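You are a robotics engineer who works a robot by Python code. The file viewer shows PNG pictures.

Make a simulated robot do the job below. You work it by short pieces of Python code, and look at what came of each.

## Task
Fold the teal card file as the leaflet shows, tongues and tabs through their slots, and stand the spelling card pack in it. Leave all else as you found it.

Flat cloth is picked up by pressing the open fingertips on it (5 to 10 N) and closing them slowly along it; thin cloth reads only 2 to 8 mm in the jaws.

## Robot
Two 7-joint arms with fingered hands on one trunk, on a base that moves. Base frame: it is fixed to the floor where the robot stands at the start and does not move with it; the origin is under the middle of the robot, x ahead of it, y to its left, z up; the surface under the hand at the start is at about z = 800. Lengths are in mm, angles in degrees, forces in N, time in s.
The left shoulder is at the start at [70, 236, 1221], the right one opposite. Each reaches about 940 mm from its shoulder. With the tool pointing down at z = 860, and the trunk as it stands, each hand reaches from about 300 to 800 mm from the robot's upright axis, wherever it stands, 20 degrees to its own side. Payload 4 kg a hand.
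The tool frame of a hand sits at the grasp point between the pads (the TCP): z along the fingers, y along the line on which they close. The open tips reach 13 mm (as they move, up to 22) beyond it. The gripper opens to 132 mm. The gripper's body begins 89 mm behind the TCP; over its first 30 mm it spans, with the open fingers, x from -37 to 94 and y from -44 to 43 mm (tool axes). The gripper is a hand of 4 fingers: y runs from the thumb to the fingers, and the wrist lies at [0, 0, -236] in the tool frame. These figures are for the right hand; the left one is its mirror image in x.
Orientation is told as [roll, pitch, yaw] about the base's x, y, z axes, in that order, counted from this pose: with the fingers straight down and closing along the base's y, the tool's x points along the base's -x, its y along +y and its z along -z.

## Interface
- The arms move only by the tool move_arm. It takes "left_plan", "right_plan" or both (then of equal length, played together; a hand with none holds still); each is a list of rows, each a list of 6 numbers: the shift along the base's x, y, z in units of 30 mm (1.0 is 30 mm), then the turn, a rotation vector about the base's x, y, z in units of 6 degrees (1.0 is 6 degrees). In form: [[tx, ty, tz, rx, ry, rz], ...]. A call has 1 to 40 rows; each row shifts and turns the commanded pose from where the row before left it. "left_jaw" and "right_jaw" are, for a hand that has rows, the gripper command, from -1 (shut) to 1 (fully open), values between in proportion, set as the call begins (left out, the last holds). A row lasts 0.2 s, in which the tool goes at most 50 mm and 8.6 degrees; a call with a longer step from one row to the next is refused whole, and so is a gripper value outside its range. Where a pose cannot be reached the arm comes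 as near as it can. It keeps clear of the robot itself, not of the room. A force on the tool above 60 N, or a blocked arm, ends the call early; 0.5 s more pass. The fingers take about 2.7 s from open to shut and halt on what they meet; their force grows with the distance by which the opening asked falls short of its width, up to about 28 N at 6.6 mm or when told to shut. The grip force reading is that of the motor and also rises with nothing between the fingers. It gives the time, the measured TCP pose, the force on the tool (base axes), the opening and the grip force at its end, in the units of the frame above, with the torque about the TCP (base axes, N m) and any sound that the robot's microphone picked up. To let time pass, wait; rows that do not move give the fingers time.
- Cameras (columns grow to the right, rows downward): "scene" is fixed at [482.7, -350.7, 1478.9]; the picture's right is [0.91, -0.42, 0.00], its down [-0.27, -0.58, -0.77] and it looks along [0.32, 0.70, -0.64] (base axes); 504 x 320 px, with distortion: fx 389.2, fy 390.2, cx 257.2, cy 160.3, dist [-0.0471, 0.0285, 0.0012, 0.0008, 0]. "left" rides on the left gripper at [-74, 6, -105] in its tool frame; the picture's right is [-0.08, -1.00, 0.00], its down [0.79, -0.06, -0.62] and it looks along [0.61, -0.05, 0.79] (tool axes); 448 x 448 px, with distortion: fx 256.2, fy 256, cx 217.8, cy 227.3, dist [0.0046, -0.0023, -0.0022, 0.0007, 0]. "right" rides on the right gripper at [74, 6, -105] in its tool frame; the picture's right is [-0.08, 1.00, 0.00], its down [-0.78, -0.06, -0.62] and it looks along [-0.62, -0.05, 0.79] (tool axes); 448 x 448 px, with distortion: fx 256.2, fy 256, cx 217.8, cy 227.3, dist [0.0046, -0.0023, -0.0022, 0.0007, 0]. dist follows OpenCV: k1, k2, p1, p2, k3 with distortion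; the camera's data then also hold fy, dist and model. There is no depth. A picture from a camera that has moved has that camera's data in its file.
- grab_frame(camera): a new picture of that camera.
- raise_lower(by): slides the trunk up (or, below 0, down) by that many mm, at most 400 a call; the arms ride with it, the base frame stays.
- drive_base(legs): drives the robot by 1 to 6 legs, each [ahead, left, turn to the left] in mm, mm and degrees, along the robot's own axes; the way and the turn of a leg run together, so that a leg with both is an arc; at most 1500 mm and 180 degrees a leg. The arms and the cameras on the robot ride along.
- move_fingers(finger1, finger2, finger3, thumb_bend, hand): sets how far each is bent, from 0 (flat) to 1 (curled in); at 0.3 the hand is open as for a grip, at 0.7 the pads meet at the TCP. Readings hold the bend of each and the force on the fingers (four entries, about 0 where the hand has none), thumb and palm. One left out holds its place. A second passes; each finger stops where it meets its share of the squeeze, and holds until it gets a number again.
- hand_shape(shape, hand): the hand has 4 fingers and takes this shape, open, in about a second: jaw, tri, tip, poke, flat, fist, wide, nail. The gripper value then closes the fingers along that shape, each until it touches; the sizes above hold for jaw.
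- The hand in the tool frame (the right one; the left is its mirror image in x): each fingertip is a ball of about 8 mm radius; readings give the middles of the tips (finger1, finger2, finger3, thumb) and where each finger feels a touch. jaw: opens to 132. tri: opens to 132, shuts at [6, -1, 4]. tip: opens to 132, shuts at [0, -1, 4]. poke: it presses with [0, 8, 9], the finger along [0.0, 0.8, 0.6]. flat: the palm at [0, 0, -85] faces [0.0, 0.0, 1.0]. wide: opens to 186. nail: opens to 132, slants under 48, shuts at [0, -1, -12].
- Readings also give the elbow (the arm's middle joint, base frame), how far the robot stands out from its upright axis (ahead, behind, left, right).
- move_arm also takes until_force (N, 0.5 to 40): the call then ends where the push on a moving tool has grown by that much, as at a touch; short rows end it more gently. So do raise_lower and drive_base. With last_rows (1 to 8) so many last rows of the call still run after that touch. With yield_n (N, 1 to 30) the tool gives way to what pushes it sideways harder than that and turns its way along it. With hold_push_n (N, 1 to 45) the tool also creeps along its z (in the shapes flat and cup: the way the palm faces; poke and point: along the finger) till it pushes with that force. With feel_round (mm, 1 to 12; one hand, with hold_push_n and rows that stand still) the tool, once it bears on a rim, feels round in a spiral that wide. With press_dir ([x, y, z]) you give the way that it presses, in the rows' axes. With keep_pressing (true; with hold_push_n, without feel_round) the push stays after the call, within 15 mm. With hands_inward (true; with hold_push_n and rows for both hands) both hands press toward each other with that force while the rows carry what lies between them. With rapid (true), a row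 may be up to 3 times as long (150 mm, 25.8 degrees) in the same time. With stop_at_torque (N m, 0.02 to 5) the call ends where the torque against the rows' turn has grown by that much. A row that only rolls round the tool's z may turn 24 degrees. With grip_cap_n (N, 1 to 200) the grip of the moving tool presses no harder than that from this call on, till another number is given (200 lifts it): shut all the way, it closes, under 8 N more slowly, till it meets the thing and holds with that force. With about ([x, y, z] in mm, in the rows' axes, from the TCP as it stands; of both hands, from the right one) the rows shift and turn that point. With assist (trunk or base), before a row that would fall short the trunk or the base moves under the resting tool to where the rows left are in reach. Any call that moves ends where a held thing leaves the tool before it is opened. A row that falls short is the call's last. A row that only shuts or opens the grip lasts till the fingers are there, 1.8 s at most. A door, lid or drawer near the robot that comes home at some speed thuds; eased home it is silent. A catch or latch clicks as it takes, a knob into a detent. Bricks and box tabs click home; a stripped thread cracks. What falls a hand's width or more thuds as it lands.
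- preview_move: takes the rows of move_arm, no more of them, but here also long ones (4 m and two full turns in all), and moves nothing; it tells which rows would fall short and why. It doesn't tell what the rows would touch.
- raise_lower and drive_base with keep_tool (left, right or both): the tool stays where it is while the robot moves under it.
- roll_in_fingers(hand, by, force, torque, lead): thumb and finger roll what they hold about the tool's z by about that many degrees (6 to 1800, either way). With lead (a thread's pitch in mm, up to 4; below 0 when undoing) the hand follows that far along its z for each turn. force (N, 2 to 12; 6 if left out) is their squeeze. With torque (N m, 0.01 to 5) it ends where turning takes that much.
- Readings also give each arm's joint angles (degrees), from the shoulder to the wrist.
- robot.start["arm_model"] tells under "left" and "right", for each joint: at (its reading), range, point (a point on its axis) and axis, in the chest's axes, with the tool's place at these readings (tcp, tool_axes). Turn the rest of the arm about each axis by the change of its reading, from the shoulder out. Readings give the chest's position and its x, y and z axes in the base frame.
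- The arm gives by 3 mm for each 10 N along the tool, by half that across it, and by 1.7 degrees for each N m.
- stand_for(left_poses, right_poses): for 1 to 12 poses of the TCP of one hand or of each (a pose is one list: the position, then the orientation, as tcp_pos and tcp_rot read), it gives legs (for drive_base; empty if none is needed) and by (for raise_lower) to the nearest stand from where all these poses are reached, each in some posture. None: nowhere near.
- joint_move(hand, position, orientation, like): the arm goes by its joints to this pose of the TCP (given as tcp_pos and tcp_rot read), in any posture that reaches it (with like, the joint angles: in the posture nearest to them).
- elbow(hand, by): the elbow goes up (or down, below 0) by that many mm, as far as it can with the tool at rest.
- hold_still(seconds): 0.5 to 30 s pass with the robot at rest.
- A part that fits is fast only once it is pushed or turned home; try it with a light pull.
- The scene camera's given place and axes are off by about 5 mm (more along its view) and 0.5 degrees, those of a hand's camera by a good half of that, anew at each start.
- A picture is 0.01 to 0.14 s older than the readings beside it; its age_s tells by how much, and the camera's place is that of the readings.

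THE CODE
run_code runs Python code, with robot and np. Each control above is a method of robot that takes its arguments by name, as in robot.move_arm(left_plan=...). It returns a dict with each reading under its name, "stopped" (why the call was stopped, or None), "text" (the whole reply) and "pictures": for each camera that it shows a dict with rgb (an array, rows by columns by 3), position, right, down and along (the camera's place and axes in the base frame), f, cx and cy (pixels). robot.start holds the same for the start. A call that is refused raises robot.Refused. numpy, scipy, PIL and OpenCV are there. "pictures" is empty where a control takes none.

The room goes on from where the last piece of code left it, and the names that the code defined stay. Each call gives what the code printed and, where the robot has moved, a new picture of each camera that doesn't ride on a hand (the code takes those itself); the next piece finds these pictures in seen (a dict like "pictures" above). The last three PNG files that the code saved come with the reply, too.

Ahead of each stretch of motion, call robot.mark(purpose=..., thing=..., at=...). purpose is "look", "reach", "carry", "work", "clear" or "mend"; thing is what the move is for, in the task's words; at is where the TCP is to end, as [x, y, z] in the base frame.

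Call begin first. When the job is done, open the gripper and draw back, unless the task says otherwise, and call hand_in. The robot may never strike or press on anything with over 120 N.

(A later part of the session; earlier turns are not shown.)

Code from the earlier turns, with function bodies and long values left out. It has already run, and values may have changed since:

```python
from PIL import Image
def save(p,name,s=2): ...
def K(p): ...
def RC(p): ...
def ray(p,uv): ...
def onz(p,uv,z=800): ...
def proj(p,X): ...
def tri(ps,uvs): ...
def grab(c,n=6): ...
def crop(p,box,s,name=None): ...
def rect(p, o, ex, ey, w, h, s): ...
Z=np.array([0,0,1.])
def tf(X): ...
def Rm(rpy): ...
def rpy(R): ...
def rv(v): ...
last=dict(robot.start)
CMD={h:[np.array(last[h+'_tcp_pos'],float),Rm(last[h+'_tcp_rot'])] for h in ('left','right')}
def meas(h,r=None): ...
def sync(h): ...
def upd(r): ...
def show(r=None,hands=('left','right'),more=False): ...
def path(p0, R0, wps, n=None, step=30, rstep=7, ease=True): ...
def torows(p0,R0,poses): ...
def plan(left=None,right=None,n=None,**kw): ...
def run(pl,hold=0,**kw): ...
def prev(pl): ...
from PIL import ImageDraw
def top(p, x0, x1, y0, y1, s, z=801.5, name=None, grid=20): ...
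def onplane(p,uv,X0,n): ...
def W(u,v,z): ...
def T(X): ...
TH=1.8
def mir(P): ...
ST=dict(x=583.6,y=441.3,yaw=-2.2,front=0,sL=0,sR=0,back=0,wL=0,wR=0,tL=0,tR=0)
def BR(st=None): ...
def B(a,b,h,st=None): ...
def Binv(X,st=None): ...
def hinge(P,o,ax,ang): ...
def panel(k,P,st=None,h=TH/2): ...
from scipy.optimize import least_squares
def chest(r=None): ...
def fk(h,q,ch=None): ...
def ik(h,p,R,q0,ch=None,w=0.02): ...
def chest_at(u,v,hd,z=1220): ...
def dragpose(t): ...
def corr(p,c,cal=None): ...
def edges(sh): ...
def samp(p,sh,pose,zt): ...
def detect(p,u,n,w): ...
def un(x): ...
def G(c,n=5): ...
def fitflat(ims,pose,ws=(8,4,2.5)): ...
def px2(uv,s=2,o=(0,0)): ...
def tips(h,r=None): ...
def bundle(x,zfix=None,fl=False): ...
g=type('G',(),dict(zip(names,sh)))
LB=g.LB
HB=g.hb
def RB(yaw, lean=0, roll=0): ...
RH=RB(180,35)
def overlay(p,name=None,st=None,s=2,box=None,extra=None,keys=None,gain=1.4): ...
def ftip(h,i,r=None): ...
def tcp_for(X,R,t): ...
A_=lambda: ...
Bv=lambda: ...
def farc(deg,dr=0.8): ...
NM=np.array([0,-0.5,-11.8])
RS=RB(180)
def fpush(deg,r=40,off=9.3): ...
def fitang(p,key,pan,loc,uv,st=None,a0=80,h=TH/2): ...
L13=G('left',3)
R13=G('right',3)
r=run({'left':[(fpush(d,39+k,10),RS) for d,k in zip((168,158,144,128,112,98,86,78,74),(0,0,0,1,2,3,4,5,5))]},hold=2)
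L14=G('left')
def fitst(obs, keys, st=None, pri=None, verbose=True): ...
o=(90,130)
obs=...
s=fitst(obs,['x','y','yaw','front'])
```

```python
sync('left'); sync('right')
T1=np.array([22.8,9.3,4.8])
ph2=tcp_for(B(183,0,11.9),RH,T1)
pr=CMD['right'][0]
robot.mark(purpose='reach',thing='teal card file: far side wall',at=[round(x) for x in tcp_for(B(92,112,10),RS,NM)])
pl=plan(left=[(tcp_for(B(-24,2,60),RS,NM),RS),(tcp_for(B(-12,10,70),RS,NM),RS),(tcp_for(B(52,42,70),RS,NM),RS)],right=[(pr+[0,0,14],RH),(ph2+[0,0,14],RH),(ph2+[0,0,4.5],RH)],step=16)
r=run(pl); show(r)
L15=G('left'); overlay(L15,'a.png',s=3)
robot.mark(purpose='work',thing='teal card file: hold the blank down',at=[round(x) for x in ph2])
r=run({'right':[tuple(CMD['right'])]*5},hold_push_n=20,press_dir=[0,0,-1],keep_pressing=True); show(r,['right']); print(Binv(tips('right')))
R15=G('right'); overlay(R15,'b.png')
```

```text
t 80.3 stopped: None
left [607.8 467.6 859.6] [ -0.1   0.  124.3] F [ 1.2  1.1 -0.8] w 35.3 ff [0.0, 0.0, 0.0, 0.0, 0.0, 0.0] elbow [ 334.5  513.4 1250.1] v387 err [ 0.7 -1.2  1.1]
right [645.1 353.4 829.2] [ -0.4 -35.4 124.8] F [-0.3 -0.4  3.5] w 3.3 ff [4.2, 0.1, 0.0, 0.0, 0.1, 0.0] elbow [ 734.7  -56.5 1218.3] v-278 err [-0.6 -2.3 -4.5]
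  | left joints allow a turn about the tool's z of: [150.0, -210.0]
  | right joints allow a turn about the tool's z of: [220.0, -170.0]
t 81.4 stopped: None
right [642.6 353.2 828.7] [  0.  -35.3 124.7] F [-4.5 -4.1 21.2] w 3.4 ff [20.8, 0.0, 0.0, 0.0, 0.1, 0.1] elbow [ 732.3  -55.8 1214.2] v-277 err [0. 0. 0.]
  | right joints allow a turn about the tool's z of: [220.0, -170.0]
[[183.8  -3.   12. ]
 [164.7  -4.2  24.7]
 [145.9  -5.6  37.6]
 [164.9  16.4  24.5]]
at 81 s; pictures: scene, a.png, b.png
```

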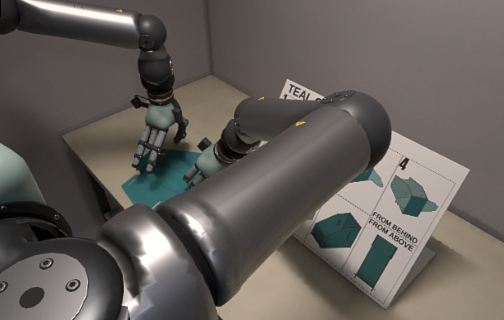

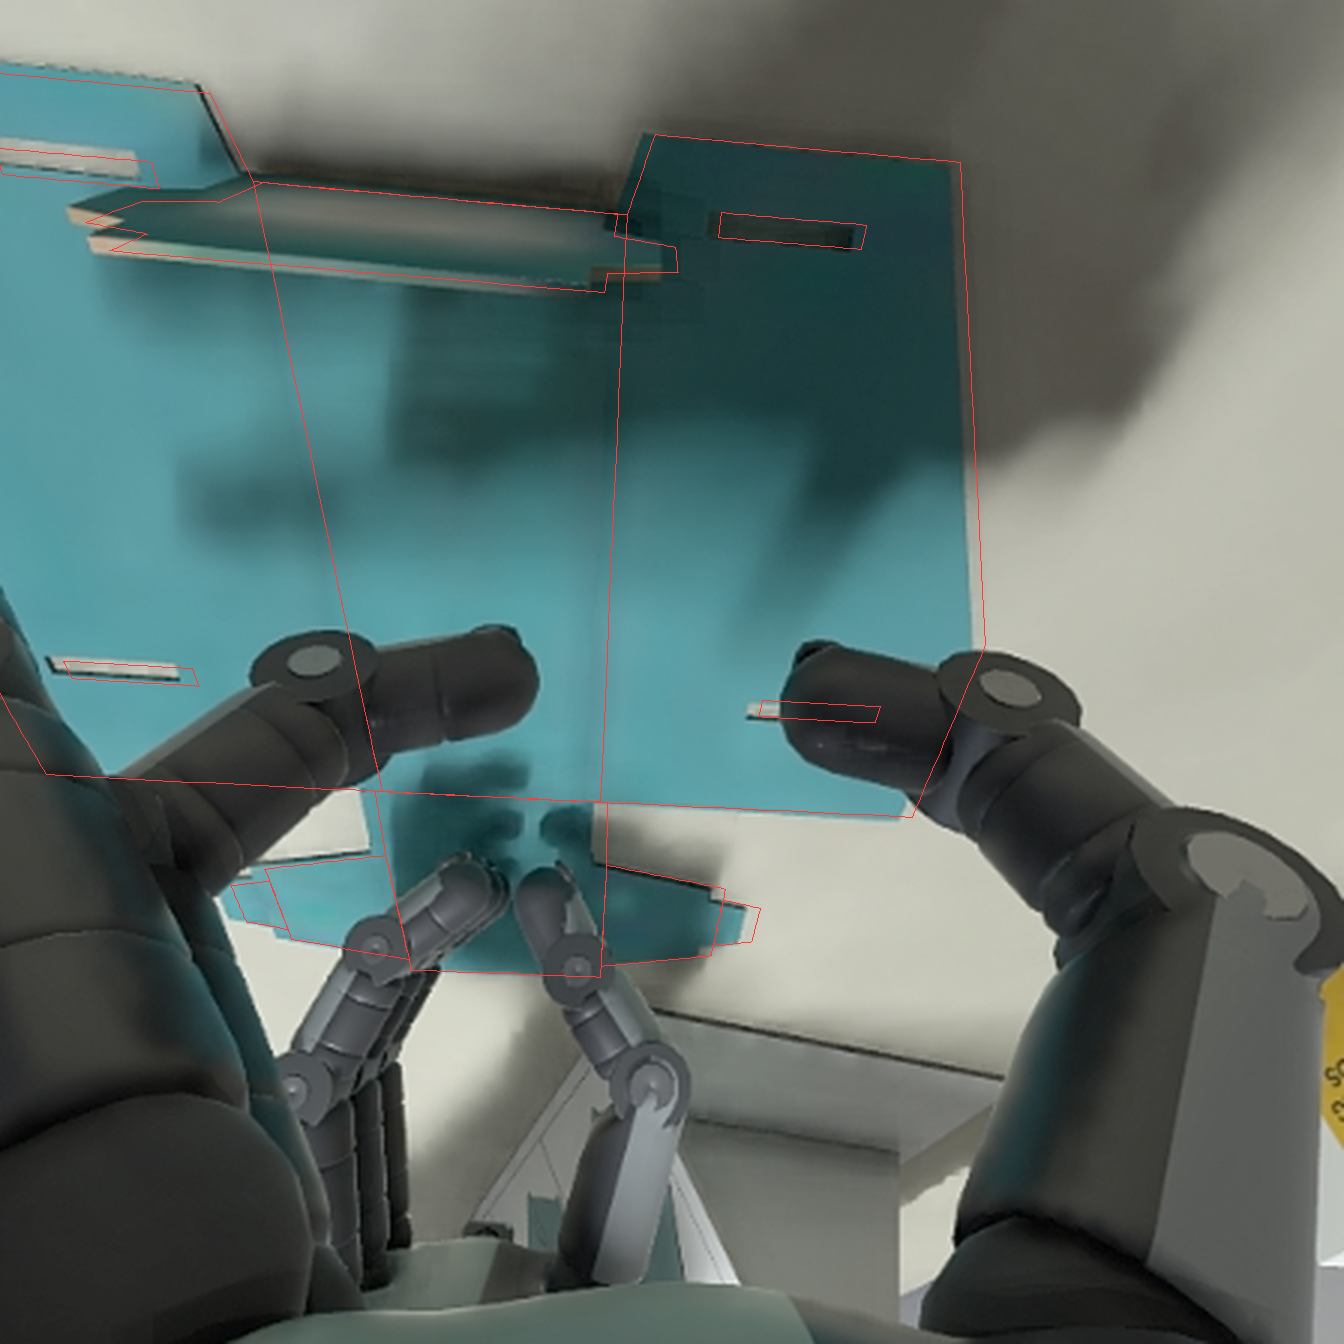

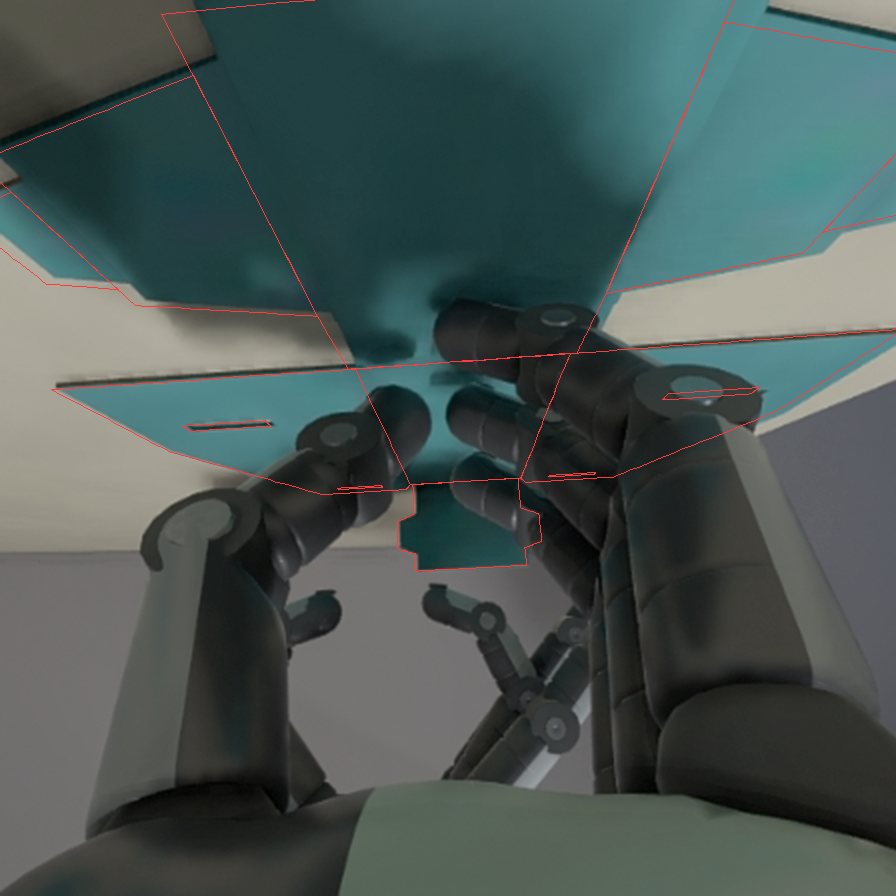

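```python
o=(0,0)
obsb=[(L15,'sR',(-g.so,-g.sb1,1.8),px2([195,84],3)),(L15,'sL',(-g.so,g.sb1,1.8),px2([645,133],3)),(L15,'sL',(-g.so,g.sb2,1.8),px2([950,161],3)),
(L15,'sL',(LB,g.sH,1.8),px2([901,818],3)),(L15,'sR',(LB,-g.bw+1,1.8),px2([361,792],3)),(L15,'sL',(LB,g.bw-1,1.8),px2([594,802],3)),(L15,'sR',(g.r0,-g.r3,1.8),px2([44,655],3)),(L15,'sL',(g.f1,g.f3,1.8),px2([853,250],3)),(L15,'sR',(g.f1,-g.f2,1.8),px2([144,180],3))]
obsf=[(L15,'front',(-g.fH,-g.fW,.9),px2([92,245],3)),(L15,'front',(-g.t2,-g.tW,.9),px2([69,214],3)),(L15,'front',(-g.fH,g.fW,.9),px2([590,291],3)),(L15,'front',(-g.t2,g.tW,.9),px2([661,273],3))]
s=fitst(obsb+obsf,['x','y','yaw','front'])
L16=G('left')
po=fitflat([L16,R15],[s['x'],s['y'],s['yaw']],ws=(4,2.5)); fitflat([L16],po,ws=(2.5,)); fitflat([R15],po,ws=(2.5,))
ST.update(x=po[0],y=po[1],yaw=po[2],front=s['front'])
overlay(L15,'a.png',st=s,box=(0,10,330,120),s=5); overlay(R15,'b.png',box=(120,170,330,380),s=5,gain=1.6)
```

```text
{'x': 541.4, 'y': 487.6, 'yaw': -56.1, 'front': 93.2} res [-0.3 -0.2 -0.2 -0.5  0.3  0.8  0.1  0.7  0.1 -0.6  0.4  0.4  0.5  0.5 -0.4 -0.1 -0.5 -0.2 -0.1 -0.1 -0.2  0.1 -0.3  0.4  1.1 -0.2]
[542.2 486.8 -56.3] [np.int64(94), np.int64(83)] 0.5536984266522502
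[541.4 486.7 -56.2] [np.int64(94)] 0.2960942298763076
[543.3 486.  -56.3] [np.int64(83)] 0.16167146506669078
at 81 s; pictures: a.png, b.png
```

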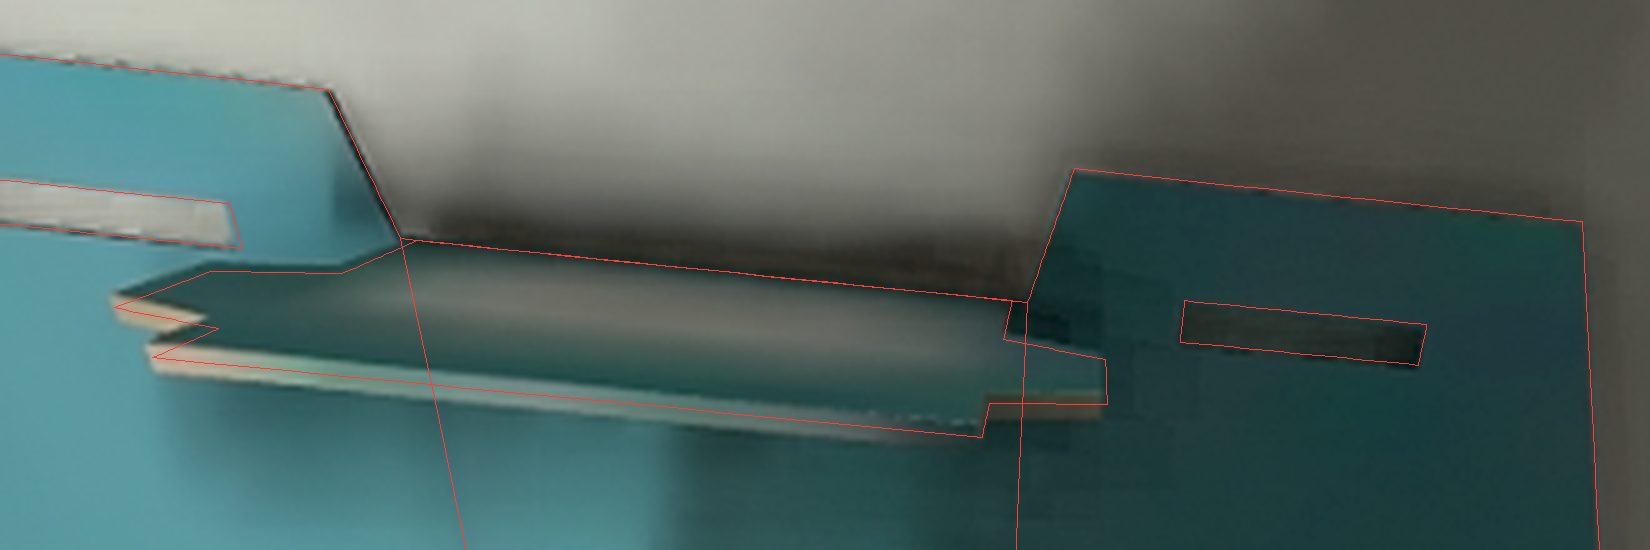

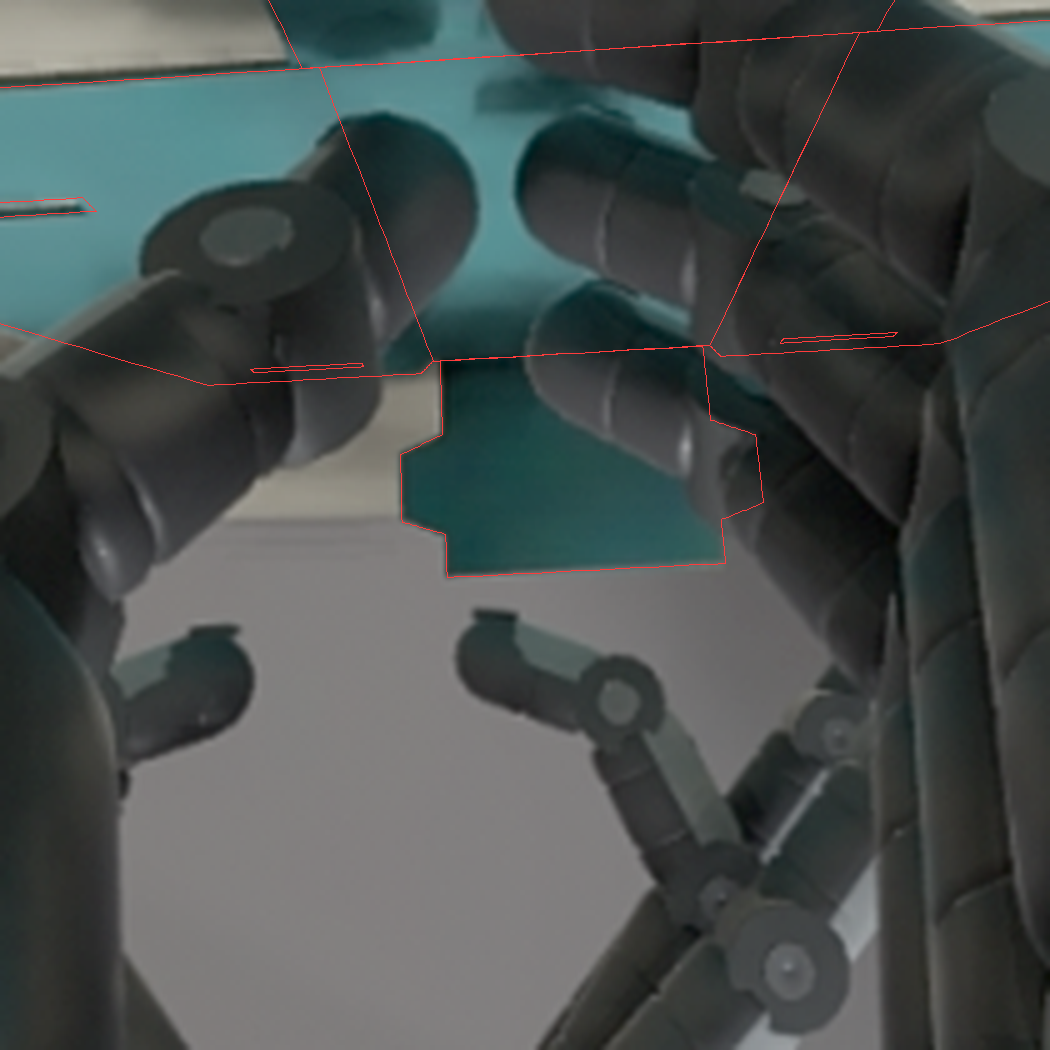

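```python
Rz_=G('right',12)
tp=Binv(tips('left')); print(tp)
img=rect(Rz_,B(tp[1][0],100,110),-Bv(),-Z,130,70,11)
img=(255*(img/255.)**(1/1.6)).astype(np.uint8); im=Image.fromarray(img); d=ImageDraw.Draw(im)
for t in (tp[1],tp[3]):
    u=((100-t[1])*11,(110-t[2])*11); d.ellipse([u[0]-8.3*11,u[1]-8.3*11,u[0]+8.3*11,u[1]+8.3*11],outline=(255,255,0))
im.save('a.png')
```

```text
[[ 30.1 -60.5  71.2]
 [ 52.3  16.4  69.8]
 [ 75.8 -59.8  71.6]
 [ 51.2  69.7  72.3]]
at 81 s; pictures: a.png
```

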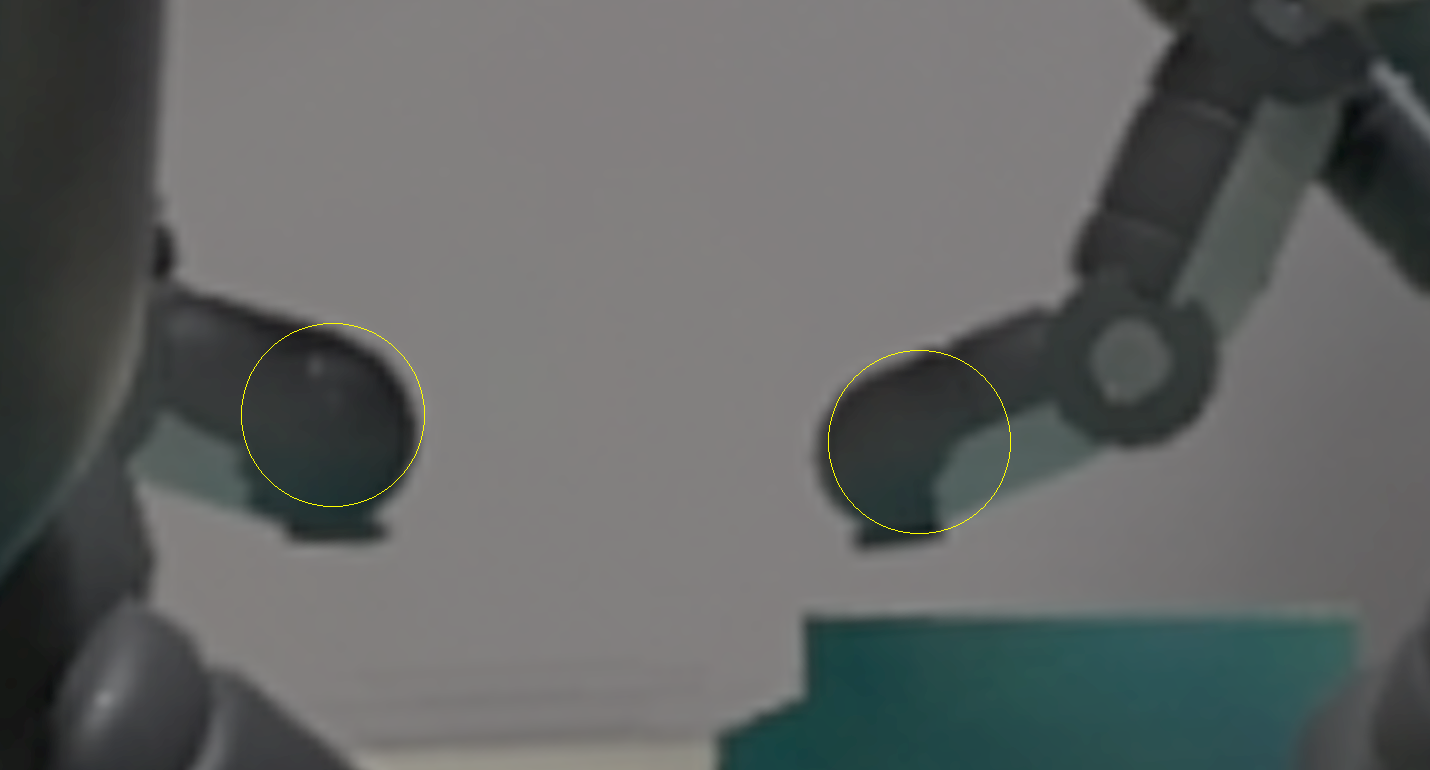

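```python
sync('left')
NT=np.array([0,-27.4,-12.0])
RT=RB(180,0,-2.8)
robot.mark(purpose='reach',thing='teal card file: far side wall',at=[round(x) for x in tcp_for(B(93,137,10),RT,NT)])
r=run(plan(left=[(tcp_for(B(90,132,40),RT,NT),RT),(tcp_for(B(93,138,16),RT,NT),RT)],step=16)); show(r,['left']); print(Binv(tips('left')))
sync('left')
r=run(plan(left=[(tcp_for(B(93,138,6),RT,NT),RT)],n=7,ease=False),until_force=2.5)
r=run({'left':[tuple(CMD['left'])]*3},hold_push_n=3); show(r,more=True); print(Binv(tips('left')))
L17=G('left'); overlay(L17,'a.png',box=(100,120,340,330),s=5,extra=tips('left'))
```

```text
t 83.8 stopped: None
left [687.8 470.5 802.2] [  2.9   0.1 123.9] F [-0.3  0.1 -0.4] w 35.3 ff [0.1, 0.0, 0.0, 0.0, 0.0, 0.0] elbow [ 425.4  438.1 1205.6] v287 err [ 2.5  0.  -3.5]
  | left joints allow a turn about the tool's z of: [140.0, -230.0]
[[ 71.7  10.1  18.4]
 [ 94.4  86.7  12.9]
 [117.4  10.5  18.9]
 [ 93.6 140.1  12.5]]
t 86.5 stopped: None
left [683.  470.7 798.4] [  2.8   0.1 123.5] F [-0.5 -0.2  3.7] w 36.3 ff [0.0, 1.7, 0.0, 0.0, 1.2, 0.0] elbow [ 428.3  437.8 1204. ] v286 err [0. 0. 0.]
   tips [[-23.0, 102.6, -11.4], [-0.4, 25.4, -11.0], [22.7, 102.4, -11.8], [0.3, -26.2, -12.5]] bend [0.01, 0.63, 0.01, 0.47] q [88.9, 12.7, -116.6, 50.6, -70.0, 17.6, -48.0]
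right [645.7 353.8 828.8] [ -0.1 -35.2 124.7] F [-1.4 -3.  21. ] w 2.5 ff [20.3, 0.0, 0.1, 0.0, 0.0, 0.1] elbow [ 734.   -56.8 1215.2] v-278 err [3.1 0.6 0.1]
   tips [[22.5, 8.5, 5.0], [-0.1, 9.5, 4.6], [-22.9, 10.8, 4.9], [0.3, -11.1, 4.6]] bend [0.69, 0.69, 0.69, 0.69] q [91.0, 14.7, -118.0, 83.1, -28.9, 16.5, -17.2]
  | left joints allow a turn about the tool's z of: [140.0, -230.0]
[[ 68.1   6.4  14.5]
 [ 91.   83.4  10.3]
 [113.8   6.5  14.9]
 [ 91.9 135.    9.3]]
at 87 s; pictures: scene, a.png
```

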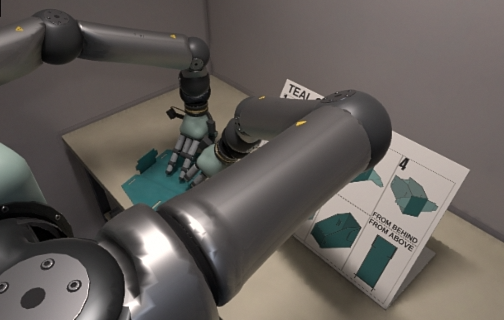

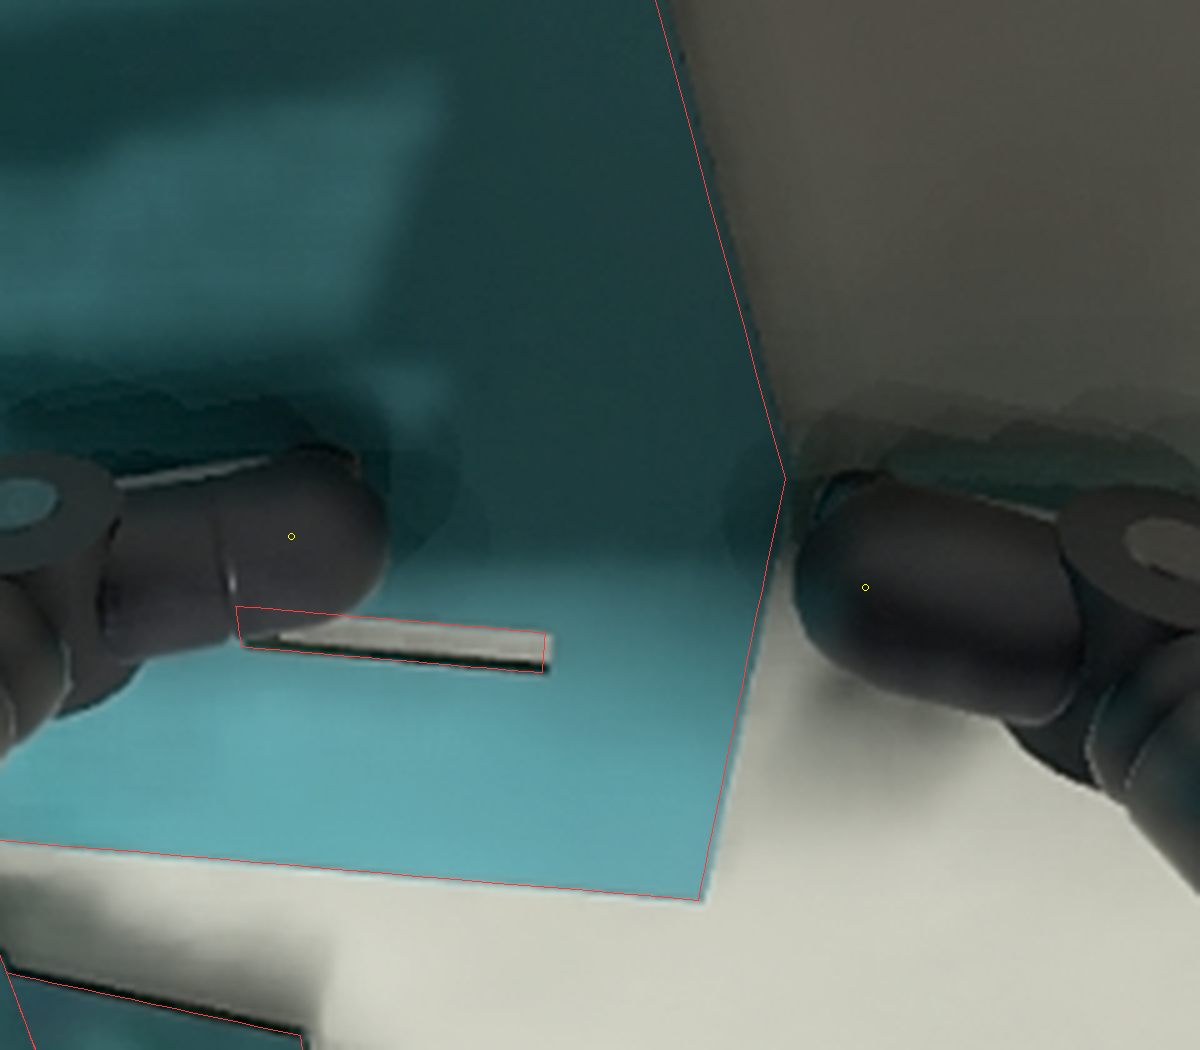

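```python
p0,R0_=CMD['left'][0].copy(),CMD['left'][1].copy()
robot.mark(purpose='work',thing='teal card file: fold the far side wall up',at=[round(x) for x in p0-Bv()*100+Z*95])
r=run({'left':[(p0-Bv()*d,R0_) for d in (1.5,3,4,5)]},hold=1,hold_push_n=3); show(r,more=True); print(Binv(tips('left')))
def arc_seg(h,out,rad,a0,a1,n,push=3,dz0=0,hold=0,**kw):
    # swing the held edge from a0 to a1 about a level hinge; out = the flat panel's outward direction
    p0,R0_=CMD[h][0].copy(),CMD[h][1].copy()
    def e(d): t=np.radians(d); return out*np.cos(t)+Z*np.sin(t)
    w=np.ones(n); w[0]=w[-1]=0.5; ds=a0+(a1-a0)*np.cumsum(w)/w.sum()
    pd=-e((a0+a1)/2)
    return run({h:[(p0+rad*(e(d)-e(a0))+Z*dz0,R0_) for d in ds]},hold=hold,hold_push_n=push,press_dir=[float(x) for x in pd],**kw)
if last['left_finger forces'][4]>1.5:
    r=arc_seg('left',Bv(),95,0,20,8,dz0=1); show(r,more=True); print(Binv(tips('left')))
L17=G('left'); overlay(L17,'a.png',box=(60,100,380,340),s=4,st=dict(ST,sL=20))
```

```text
t 87.8 stopped: None
left [680.5 468.4 799. ] [  2.6   0.1 123.4] F [1.7 0.2 3.4] w 35.4 ff [0.1, 1.1, 0.0, 0.1, 2.9, 0.0] elbow [ 420.6  446.1 1204.7] v296 err [0. 0. 0.]
   tips [[-23.0, 102.6, -11.4], [-1.0, 25.6, -10.6], [22.7, 102.4, -11.8], [-0.1, -28.5, -11.5]] bend [0.01, 0.64, 0.01, 0.46] q [89.1, 14.0, -115.8, 53.2, -69.9, 16.3, -46.9]
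right [645.8 353.8 828.8] [ -0.1 -35.2 124.7] F [-1.7 -3.4 20.7] w 2.6 ff [20.7, 0.0, 0.1, 0.0, 0.0, 0.0] elbow [ 734.   -56.8 1215.2] v-278 err [3.2 0.6 0.1]
   tips [[22.5, 8.5, 5.0], [-0.1, 9.5, 4.6], [-22.9, 10.8, 4.9], [0.3, -11.1, 4.6]] bend [0.69, 0.69, 0.69, 0.69] q [91.0, 14.7, -118.0, 83.0, -28.9, 16.5, -17.2]
  | left joints allow a turn about the tool's z of: [140.0, -230.0]
[[ 68.5   3.   14.7]
 [ 90.9  79.8  10.4]
 [114.2   3.   15.2]
 [ 92.1 133.9   8.9]]
t 90.0 stopped: None
left [675.9 466.3 831. ] [  2.6   0.  123.5] F [2.4 3.1 0.8] w 36.8 ff [0.1, 0.1, 0.0, 0.0, 3.7, 0.1] elbow [ 411.9  457.6 1224.5] v310 err [0. 0. 0.]
   tips [[-23.0, 102.6, -11.4], [-0.1, 26.0, -10.7], [22.7, 102.4, -11.8], [-0.4, -27.3, -12.3]] bend [0.01, 0.63, 0.01, 0.47] q [92.4, 16.6, -113.9, 58.8, -72.8, 15.7, -45.0]
right [645.6 354.1 828.6] [ -0.2 -35.3 124.8] F [-2.8 -2.5 19.9] w 3.1 ff [19.5, 0.1, 0.0, 0.0, 0.1, 0.1] elbow [ 734.   -56.8 1215.2] v-278 err [ 3.   0.9 -0.1]
   tips [[22.4, 10.9, 4.6], [-0.1, 9.5, 4.6], [-22.9, 10.8, 4.9], [0.3, -11.1, 4.6]] bend [0.69, 0.69, 0.69, 0.69] q [91.0, 14.8, -118.0, 83.3, -28.9, 16.4, -17.2]
  | left joints allow a turn about the tool's z of: [140.0, -220.0]
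[[ 67.9  -2.   46.7]
 [ 91.   74.4  42.6]
 [113.6  -2.   47.1]
 [ 90.9 127.7  41.7]]
at 90 s; pictures: scene, a.png
```

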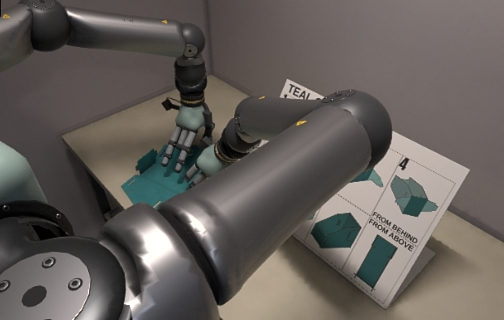

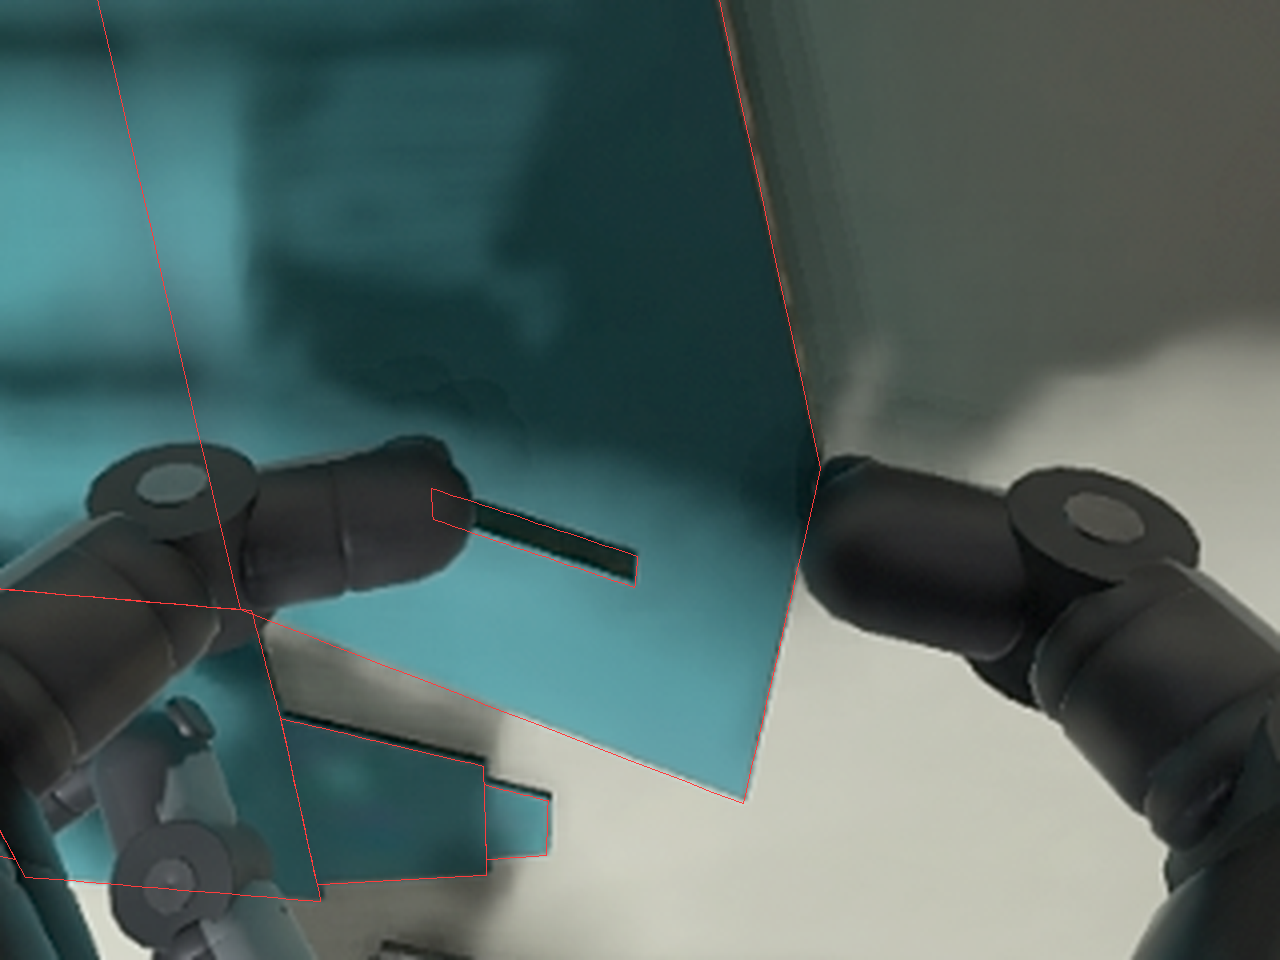

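```python
r=arc_seg('left',Bv(),95,20,43,7); show(r,['left'])
if last['left_finger forces'][4]>1.0:
    r=arc_seg('left',Bv(),95,43,66,7); show(r,more=True); print(Binv(tips('left')))
L18=G('left'); overlay(L18,'a.png',st=dict(ST,sL=66)); R18=G('right'); overlay(R18,'b.png',box=(100,170,330,380),s=5,st=dict(ST,sL=66),gain=1.6)
```

```text
t 91.8 stopped: None
left [658.9 454.6 864.3] [  2.7   0.  123.5] F [1.  0.9 0.8] w 35.9 ff [0.1, 0.1, 0.0, 0.0, 2.0, 0.1] elbow [ 396.2  473.7 1246.9] v330 err [0. 0. 0.]
  | left joints allow a turn about the tool's z of: [150.0, -210.0]
t 93.8 stopped: None
left [634.  438.1 884.7] [  2.7   0.  123.5] F [-0.4 -0.2 -0.1] w 36.1 ff [0.0, 0.1, 0.0, 0.0, 0.0, 0.0] elbow [ 368.5  493.5 1255.4] v357 err [0. 0. 0.]
   tips [[-23.0, 102.6, -11.4], [-0.1, 26.0, -10.7], [22.7, 102.4, -11.8], [0.3, -27.4, -11.5]] bend [0.01, 0.63, 0.01, 0.47] q [97.8, 25.6, -108.4, 79.1, -78.1, 11.9, -35.4]
right [645.6 353.8 828.9] [ -0.2 -35.3 124.8] F [-1.4 -2.  21.2] w 2.6 ff [20.8, 0.0, 0.1, 0.1, 0.0, 0.0] elbow [ 736.4  -50.4 1217.9] v-273 err [3.  0.6 0.2]
   tips [[23.3, 9.7, 5.0], [-0.1, 9.5, 4.6], [-22.9, 10.8, 4.9], [0.3, -11.1, 4.6]] bend [0.69, 0.69, 0.69, 0.69] q [91.0, 14.8, -118.0, 83.2, -28.8, 16.4, -17.2]
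  | left joints allow a turn about the tool's z of: [150.0, -210.0]
[[ 68.1 -52.5 100.6]
 [ 91.3  23.9  96.3]
 [113.8 -52.4 101. ]
 [ 91.8  77.3  94.6]]
at 94 s; pictures: scene, a.png, b.png
```

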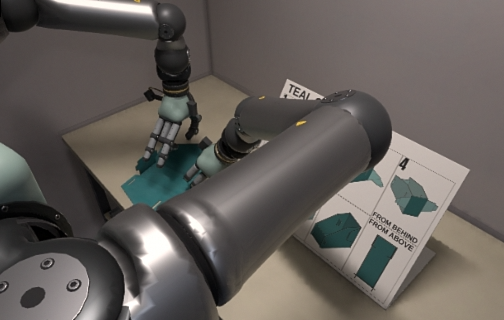

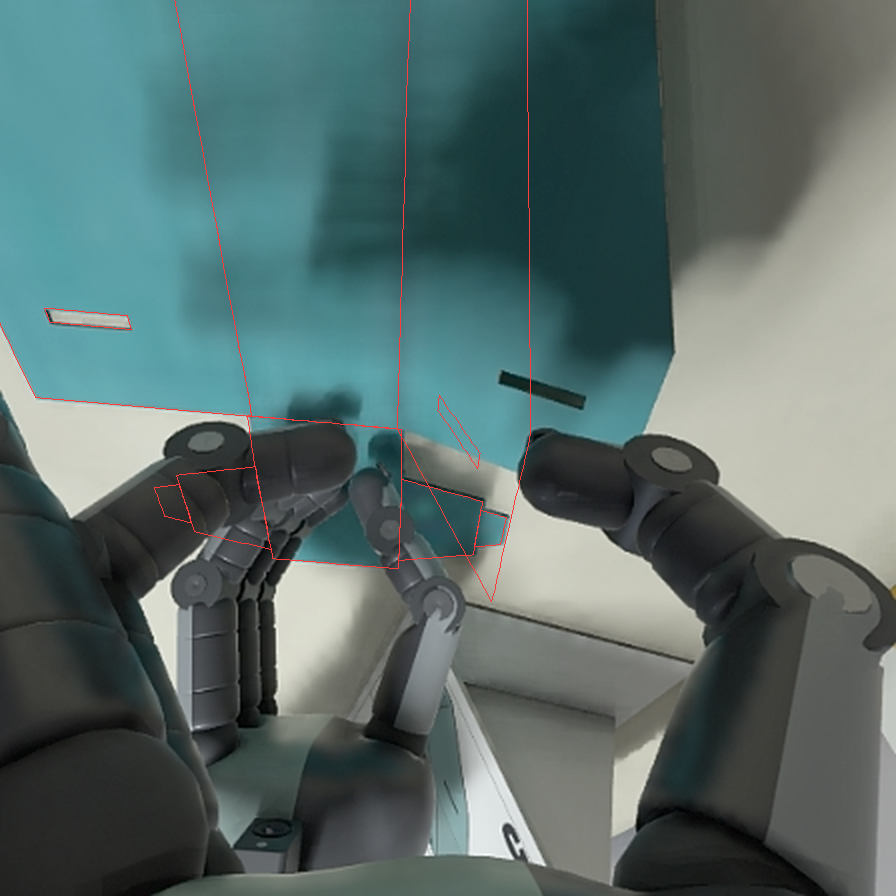

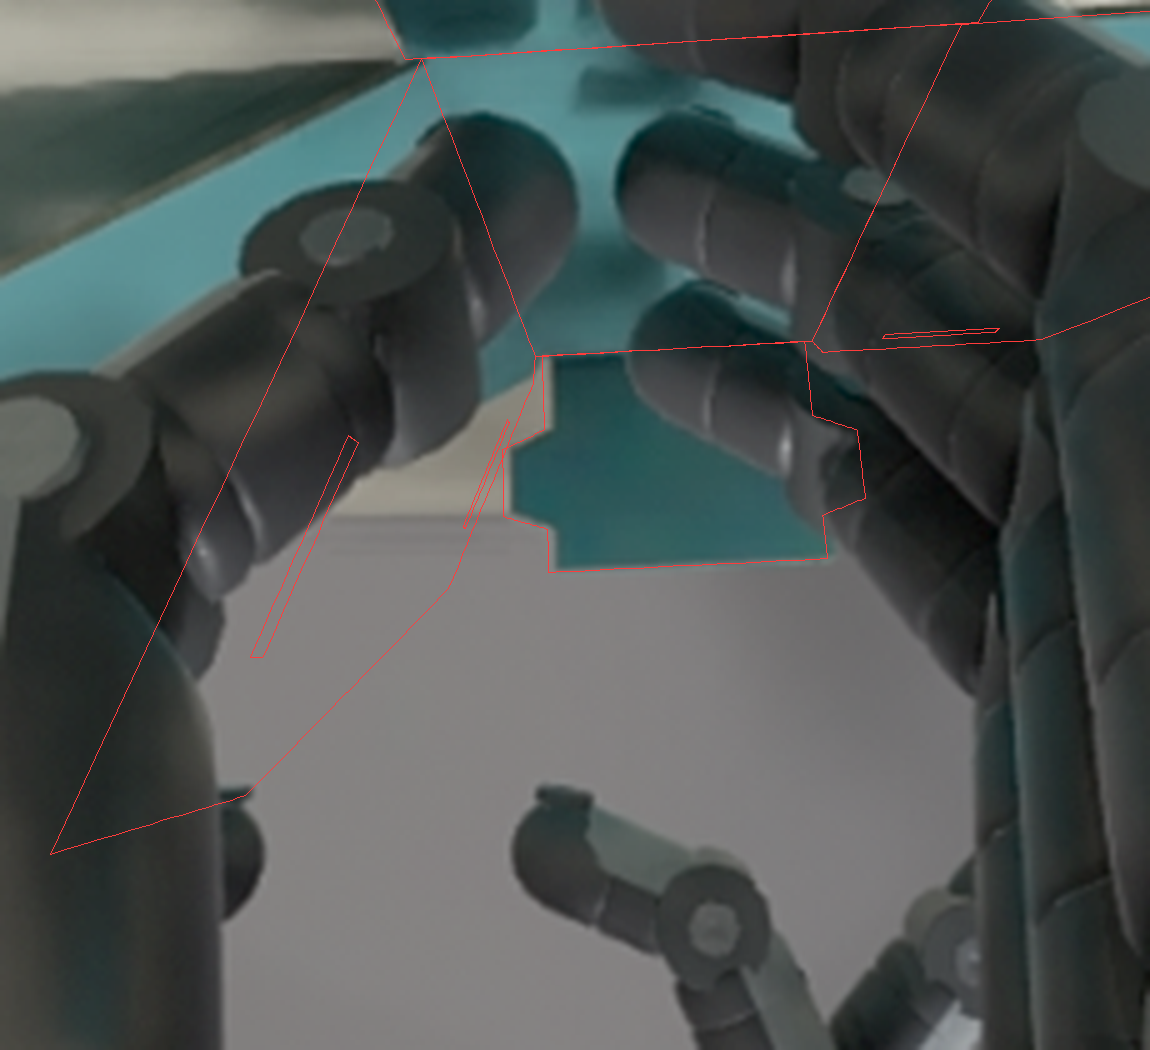

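```python
print(fitang(L18,'sL','sL',[(g.sa,g.sH)],px2([[673,352]]),a0=23))
RT=RB(180,0,-10)
def spush(s,a,deg,r,off=9.4):
    t=np.radians(deg); return B(a,s*(HB+r*np.cos(t)+off*np.sin(t)),.9+r*np.sin(t)-off*np.cos(t))
robot.mark(purpose='mend',thing='teal card file: far side wall',at=[round(x) for x in tcp_for(B(45,106,21),RT,NT)])
r=run(plan(left=[(tcp_for(B(55,118,66),RT,NT),RT),(tcp_for(B(45,122,40),RT,NT),RT),(tcp_for(B(45,120,23),RT,NT),RT)],step=16)); show(r,['left']); print(Binv(tips('left')))
robot.mark(purpose='work',thing='teal card file: fold the far side wall up',at=[round(x) for x in tcp_for(spush(1,45,90,62),RT,NT)])
ps=[B(45,114,22),B(45,107,23)]+[spush(1,45,d,rr) for d,rr in ((29,72),(36,70),(44,68),(52,66),(58,64),(62,63),(64,63))]
r=run({'left':[(tcp_for(p,RT,NT),RT) for p in ps]},hold=1); show(r,more=True); print(Binv(tips('left')))
L19=G('left'); overlay(L19,'a.png',s=3,st=dict(ST,sL=64),keys=['base','front'])
```

```text
sL 23.1 [0.1 0. ]
23.055132776117592
t 96.4 stopped: None
left [641.3 499.7 815.3] [ 10.2  -0.1 123.9] F [ 0.6 -0.4  0.5] w 35.7 ff [0.0, 0.1, 0.0, 0.1, 0.1, 0.1] elbow [ 423.4  443.7 1218.3] v293 err [-1.5 -0.1 -0.9]
  | left joints allow a turn about the tool's z of: [130.0, -230.0]
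[[ 21.7  -9.4  44.4]
 [ 44.3  65.9  30.1]
 [ 67.4  -9.   44.7]
 [ 44.5 118.6  21.5]]
t 98.5 stopped: None
left [598.2 472.3 846.8] [ 10.1   0.  123.9] F [ 0.7  0.6 -0.3] w 36.5 ff [0.1, 0.0, 0.1, 0.0, 1.1, 0.0] elbow [ 368.4  486.7 1248.6] v351 err [-1.5  1.2  0.2]
   tips [[-23.0, 102.6, -11.4], [-0.1, 26.0, -10.7], [22.7, 102.4, -11.8], [-0.3, -28.7, -12.8]] bend [0.01, 0.63, 0.01, 0.46] q [97.5, 25.3, -118.3, 72.4, -74.8, 21.4, -42.2]
right [645.8 354.  828.9] [ -0.3 -35.3 124.8] F [-1.3 -2.2 21.7] w 2.6 ff [20.8, 0.0, 0.0, 0.0, 0.1, 0.0] elbow [ 732.   -54.5 1213.2] v-276 err [3.2 0.8 0.2]
   tips [[23.3, 9.7, 5.0], [-0.1, 9.5, 4.6], [-22.9, 10.8, 4.9], [0.3, -11.1, 4.6]] bend [0.69, 0.69, 0.69, 0.69] q [91.0, 14.8, -118.0, 83.2, -28.9, 16.4, -17.2]
  | left joints allow a turn about the tool's z of: [140.0, -220.0]
[[ 20.5 -60.5  75.7]
 [ 43.1  14.8  61.6]
 [ 66.2 -60.1  76.1]
 [ 42.7  69.1  54.1]]
at 99 s; pictures: scene, a.png
```

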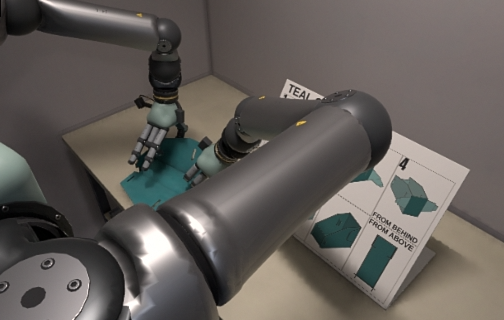

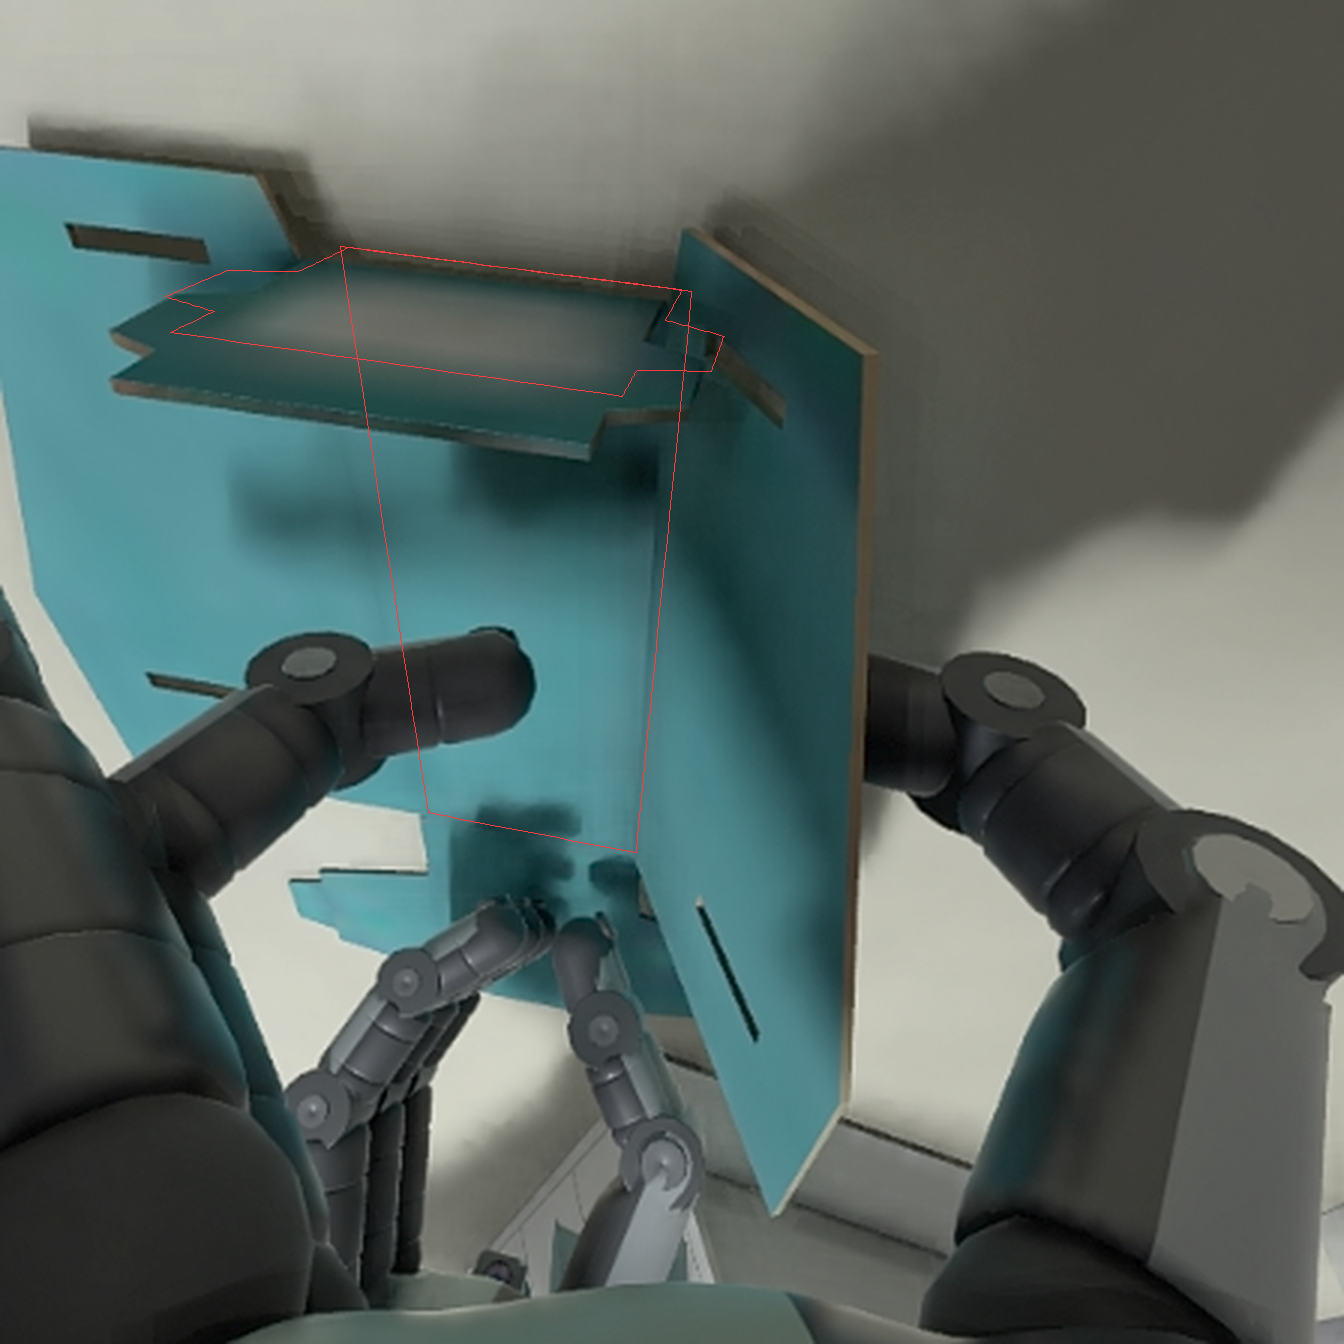

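```python
_panel0=panel
def panel(k,P,st=None,h=TH/2):
    st=st or ST; X=_panel0(k,P,dict(st,back=st['back']+st.get('tilt',0)),h)
    if st.get('tilt',0): X=hinge(X,B(LB,0,0,st),BR(st)[:,1],st['tilt'])
    return X
ST['tilt']=0
p=L19
obs=[(p,'front',(-g.fH,-g.fW,.9),px2([113,385],3)),(p,'front',(-g.t2,-g.tW,.9),px2([112,336],3)),(p,'front',(-g.fH,g.fW,.9),px2([589,452],3)),
(p,'sR',(-g.so,-g.sb1,1.8),px2([255,177],3)),(p,'sR',(g.f1,-g.f2,1.8),px2([210,264],3)),(p,'sR',(g.sa,-g.sH,1.8),px2([35,593],3)),(p,'sR',(LB,-g.bw+1,1.8),px2([421,814],3)),
(p,'sL',(-g.so,g.sb2,.9),px2([871,353],3)),(p,'sL',(g.sa,g.sH,.9),px2([845,1105],3)),(p,'sL',(LB,g.sH,.9),px2([776,1215],3)),(p,'sL',(-g.so,g.sb1,1.8),px2([682,229],3))]
s=fitst(obs,['x','y','yaw','front','tilt','sL','sR'],st=dict(ST,sL=64,tilt=3))
overlay(L19,'a.png',box=(180,60,310,170),s=9,st=s,keys=[],gain=2); overlay(L19,'b.png',box=(180,60,310,170),s=9,st=s,gain=2)
```

```text
{'x': 540.9, 'y': 486.3, 'yaw': -55.8, 'front': 92.8, 'tilt': 4.2, 'sL': 60.8, 'sR': 0.3} res [-0.2  0.1 -0.7  0.3  0.5 -0.   0.1 -0.3  0.5  0.3  0.2  0.3 -0.   0.1 -0.2  0.5 -0.2 -1.1 -0.1 -0.3  0.5 -0.6]
at 99 s; pictures: a.png, b.png
```

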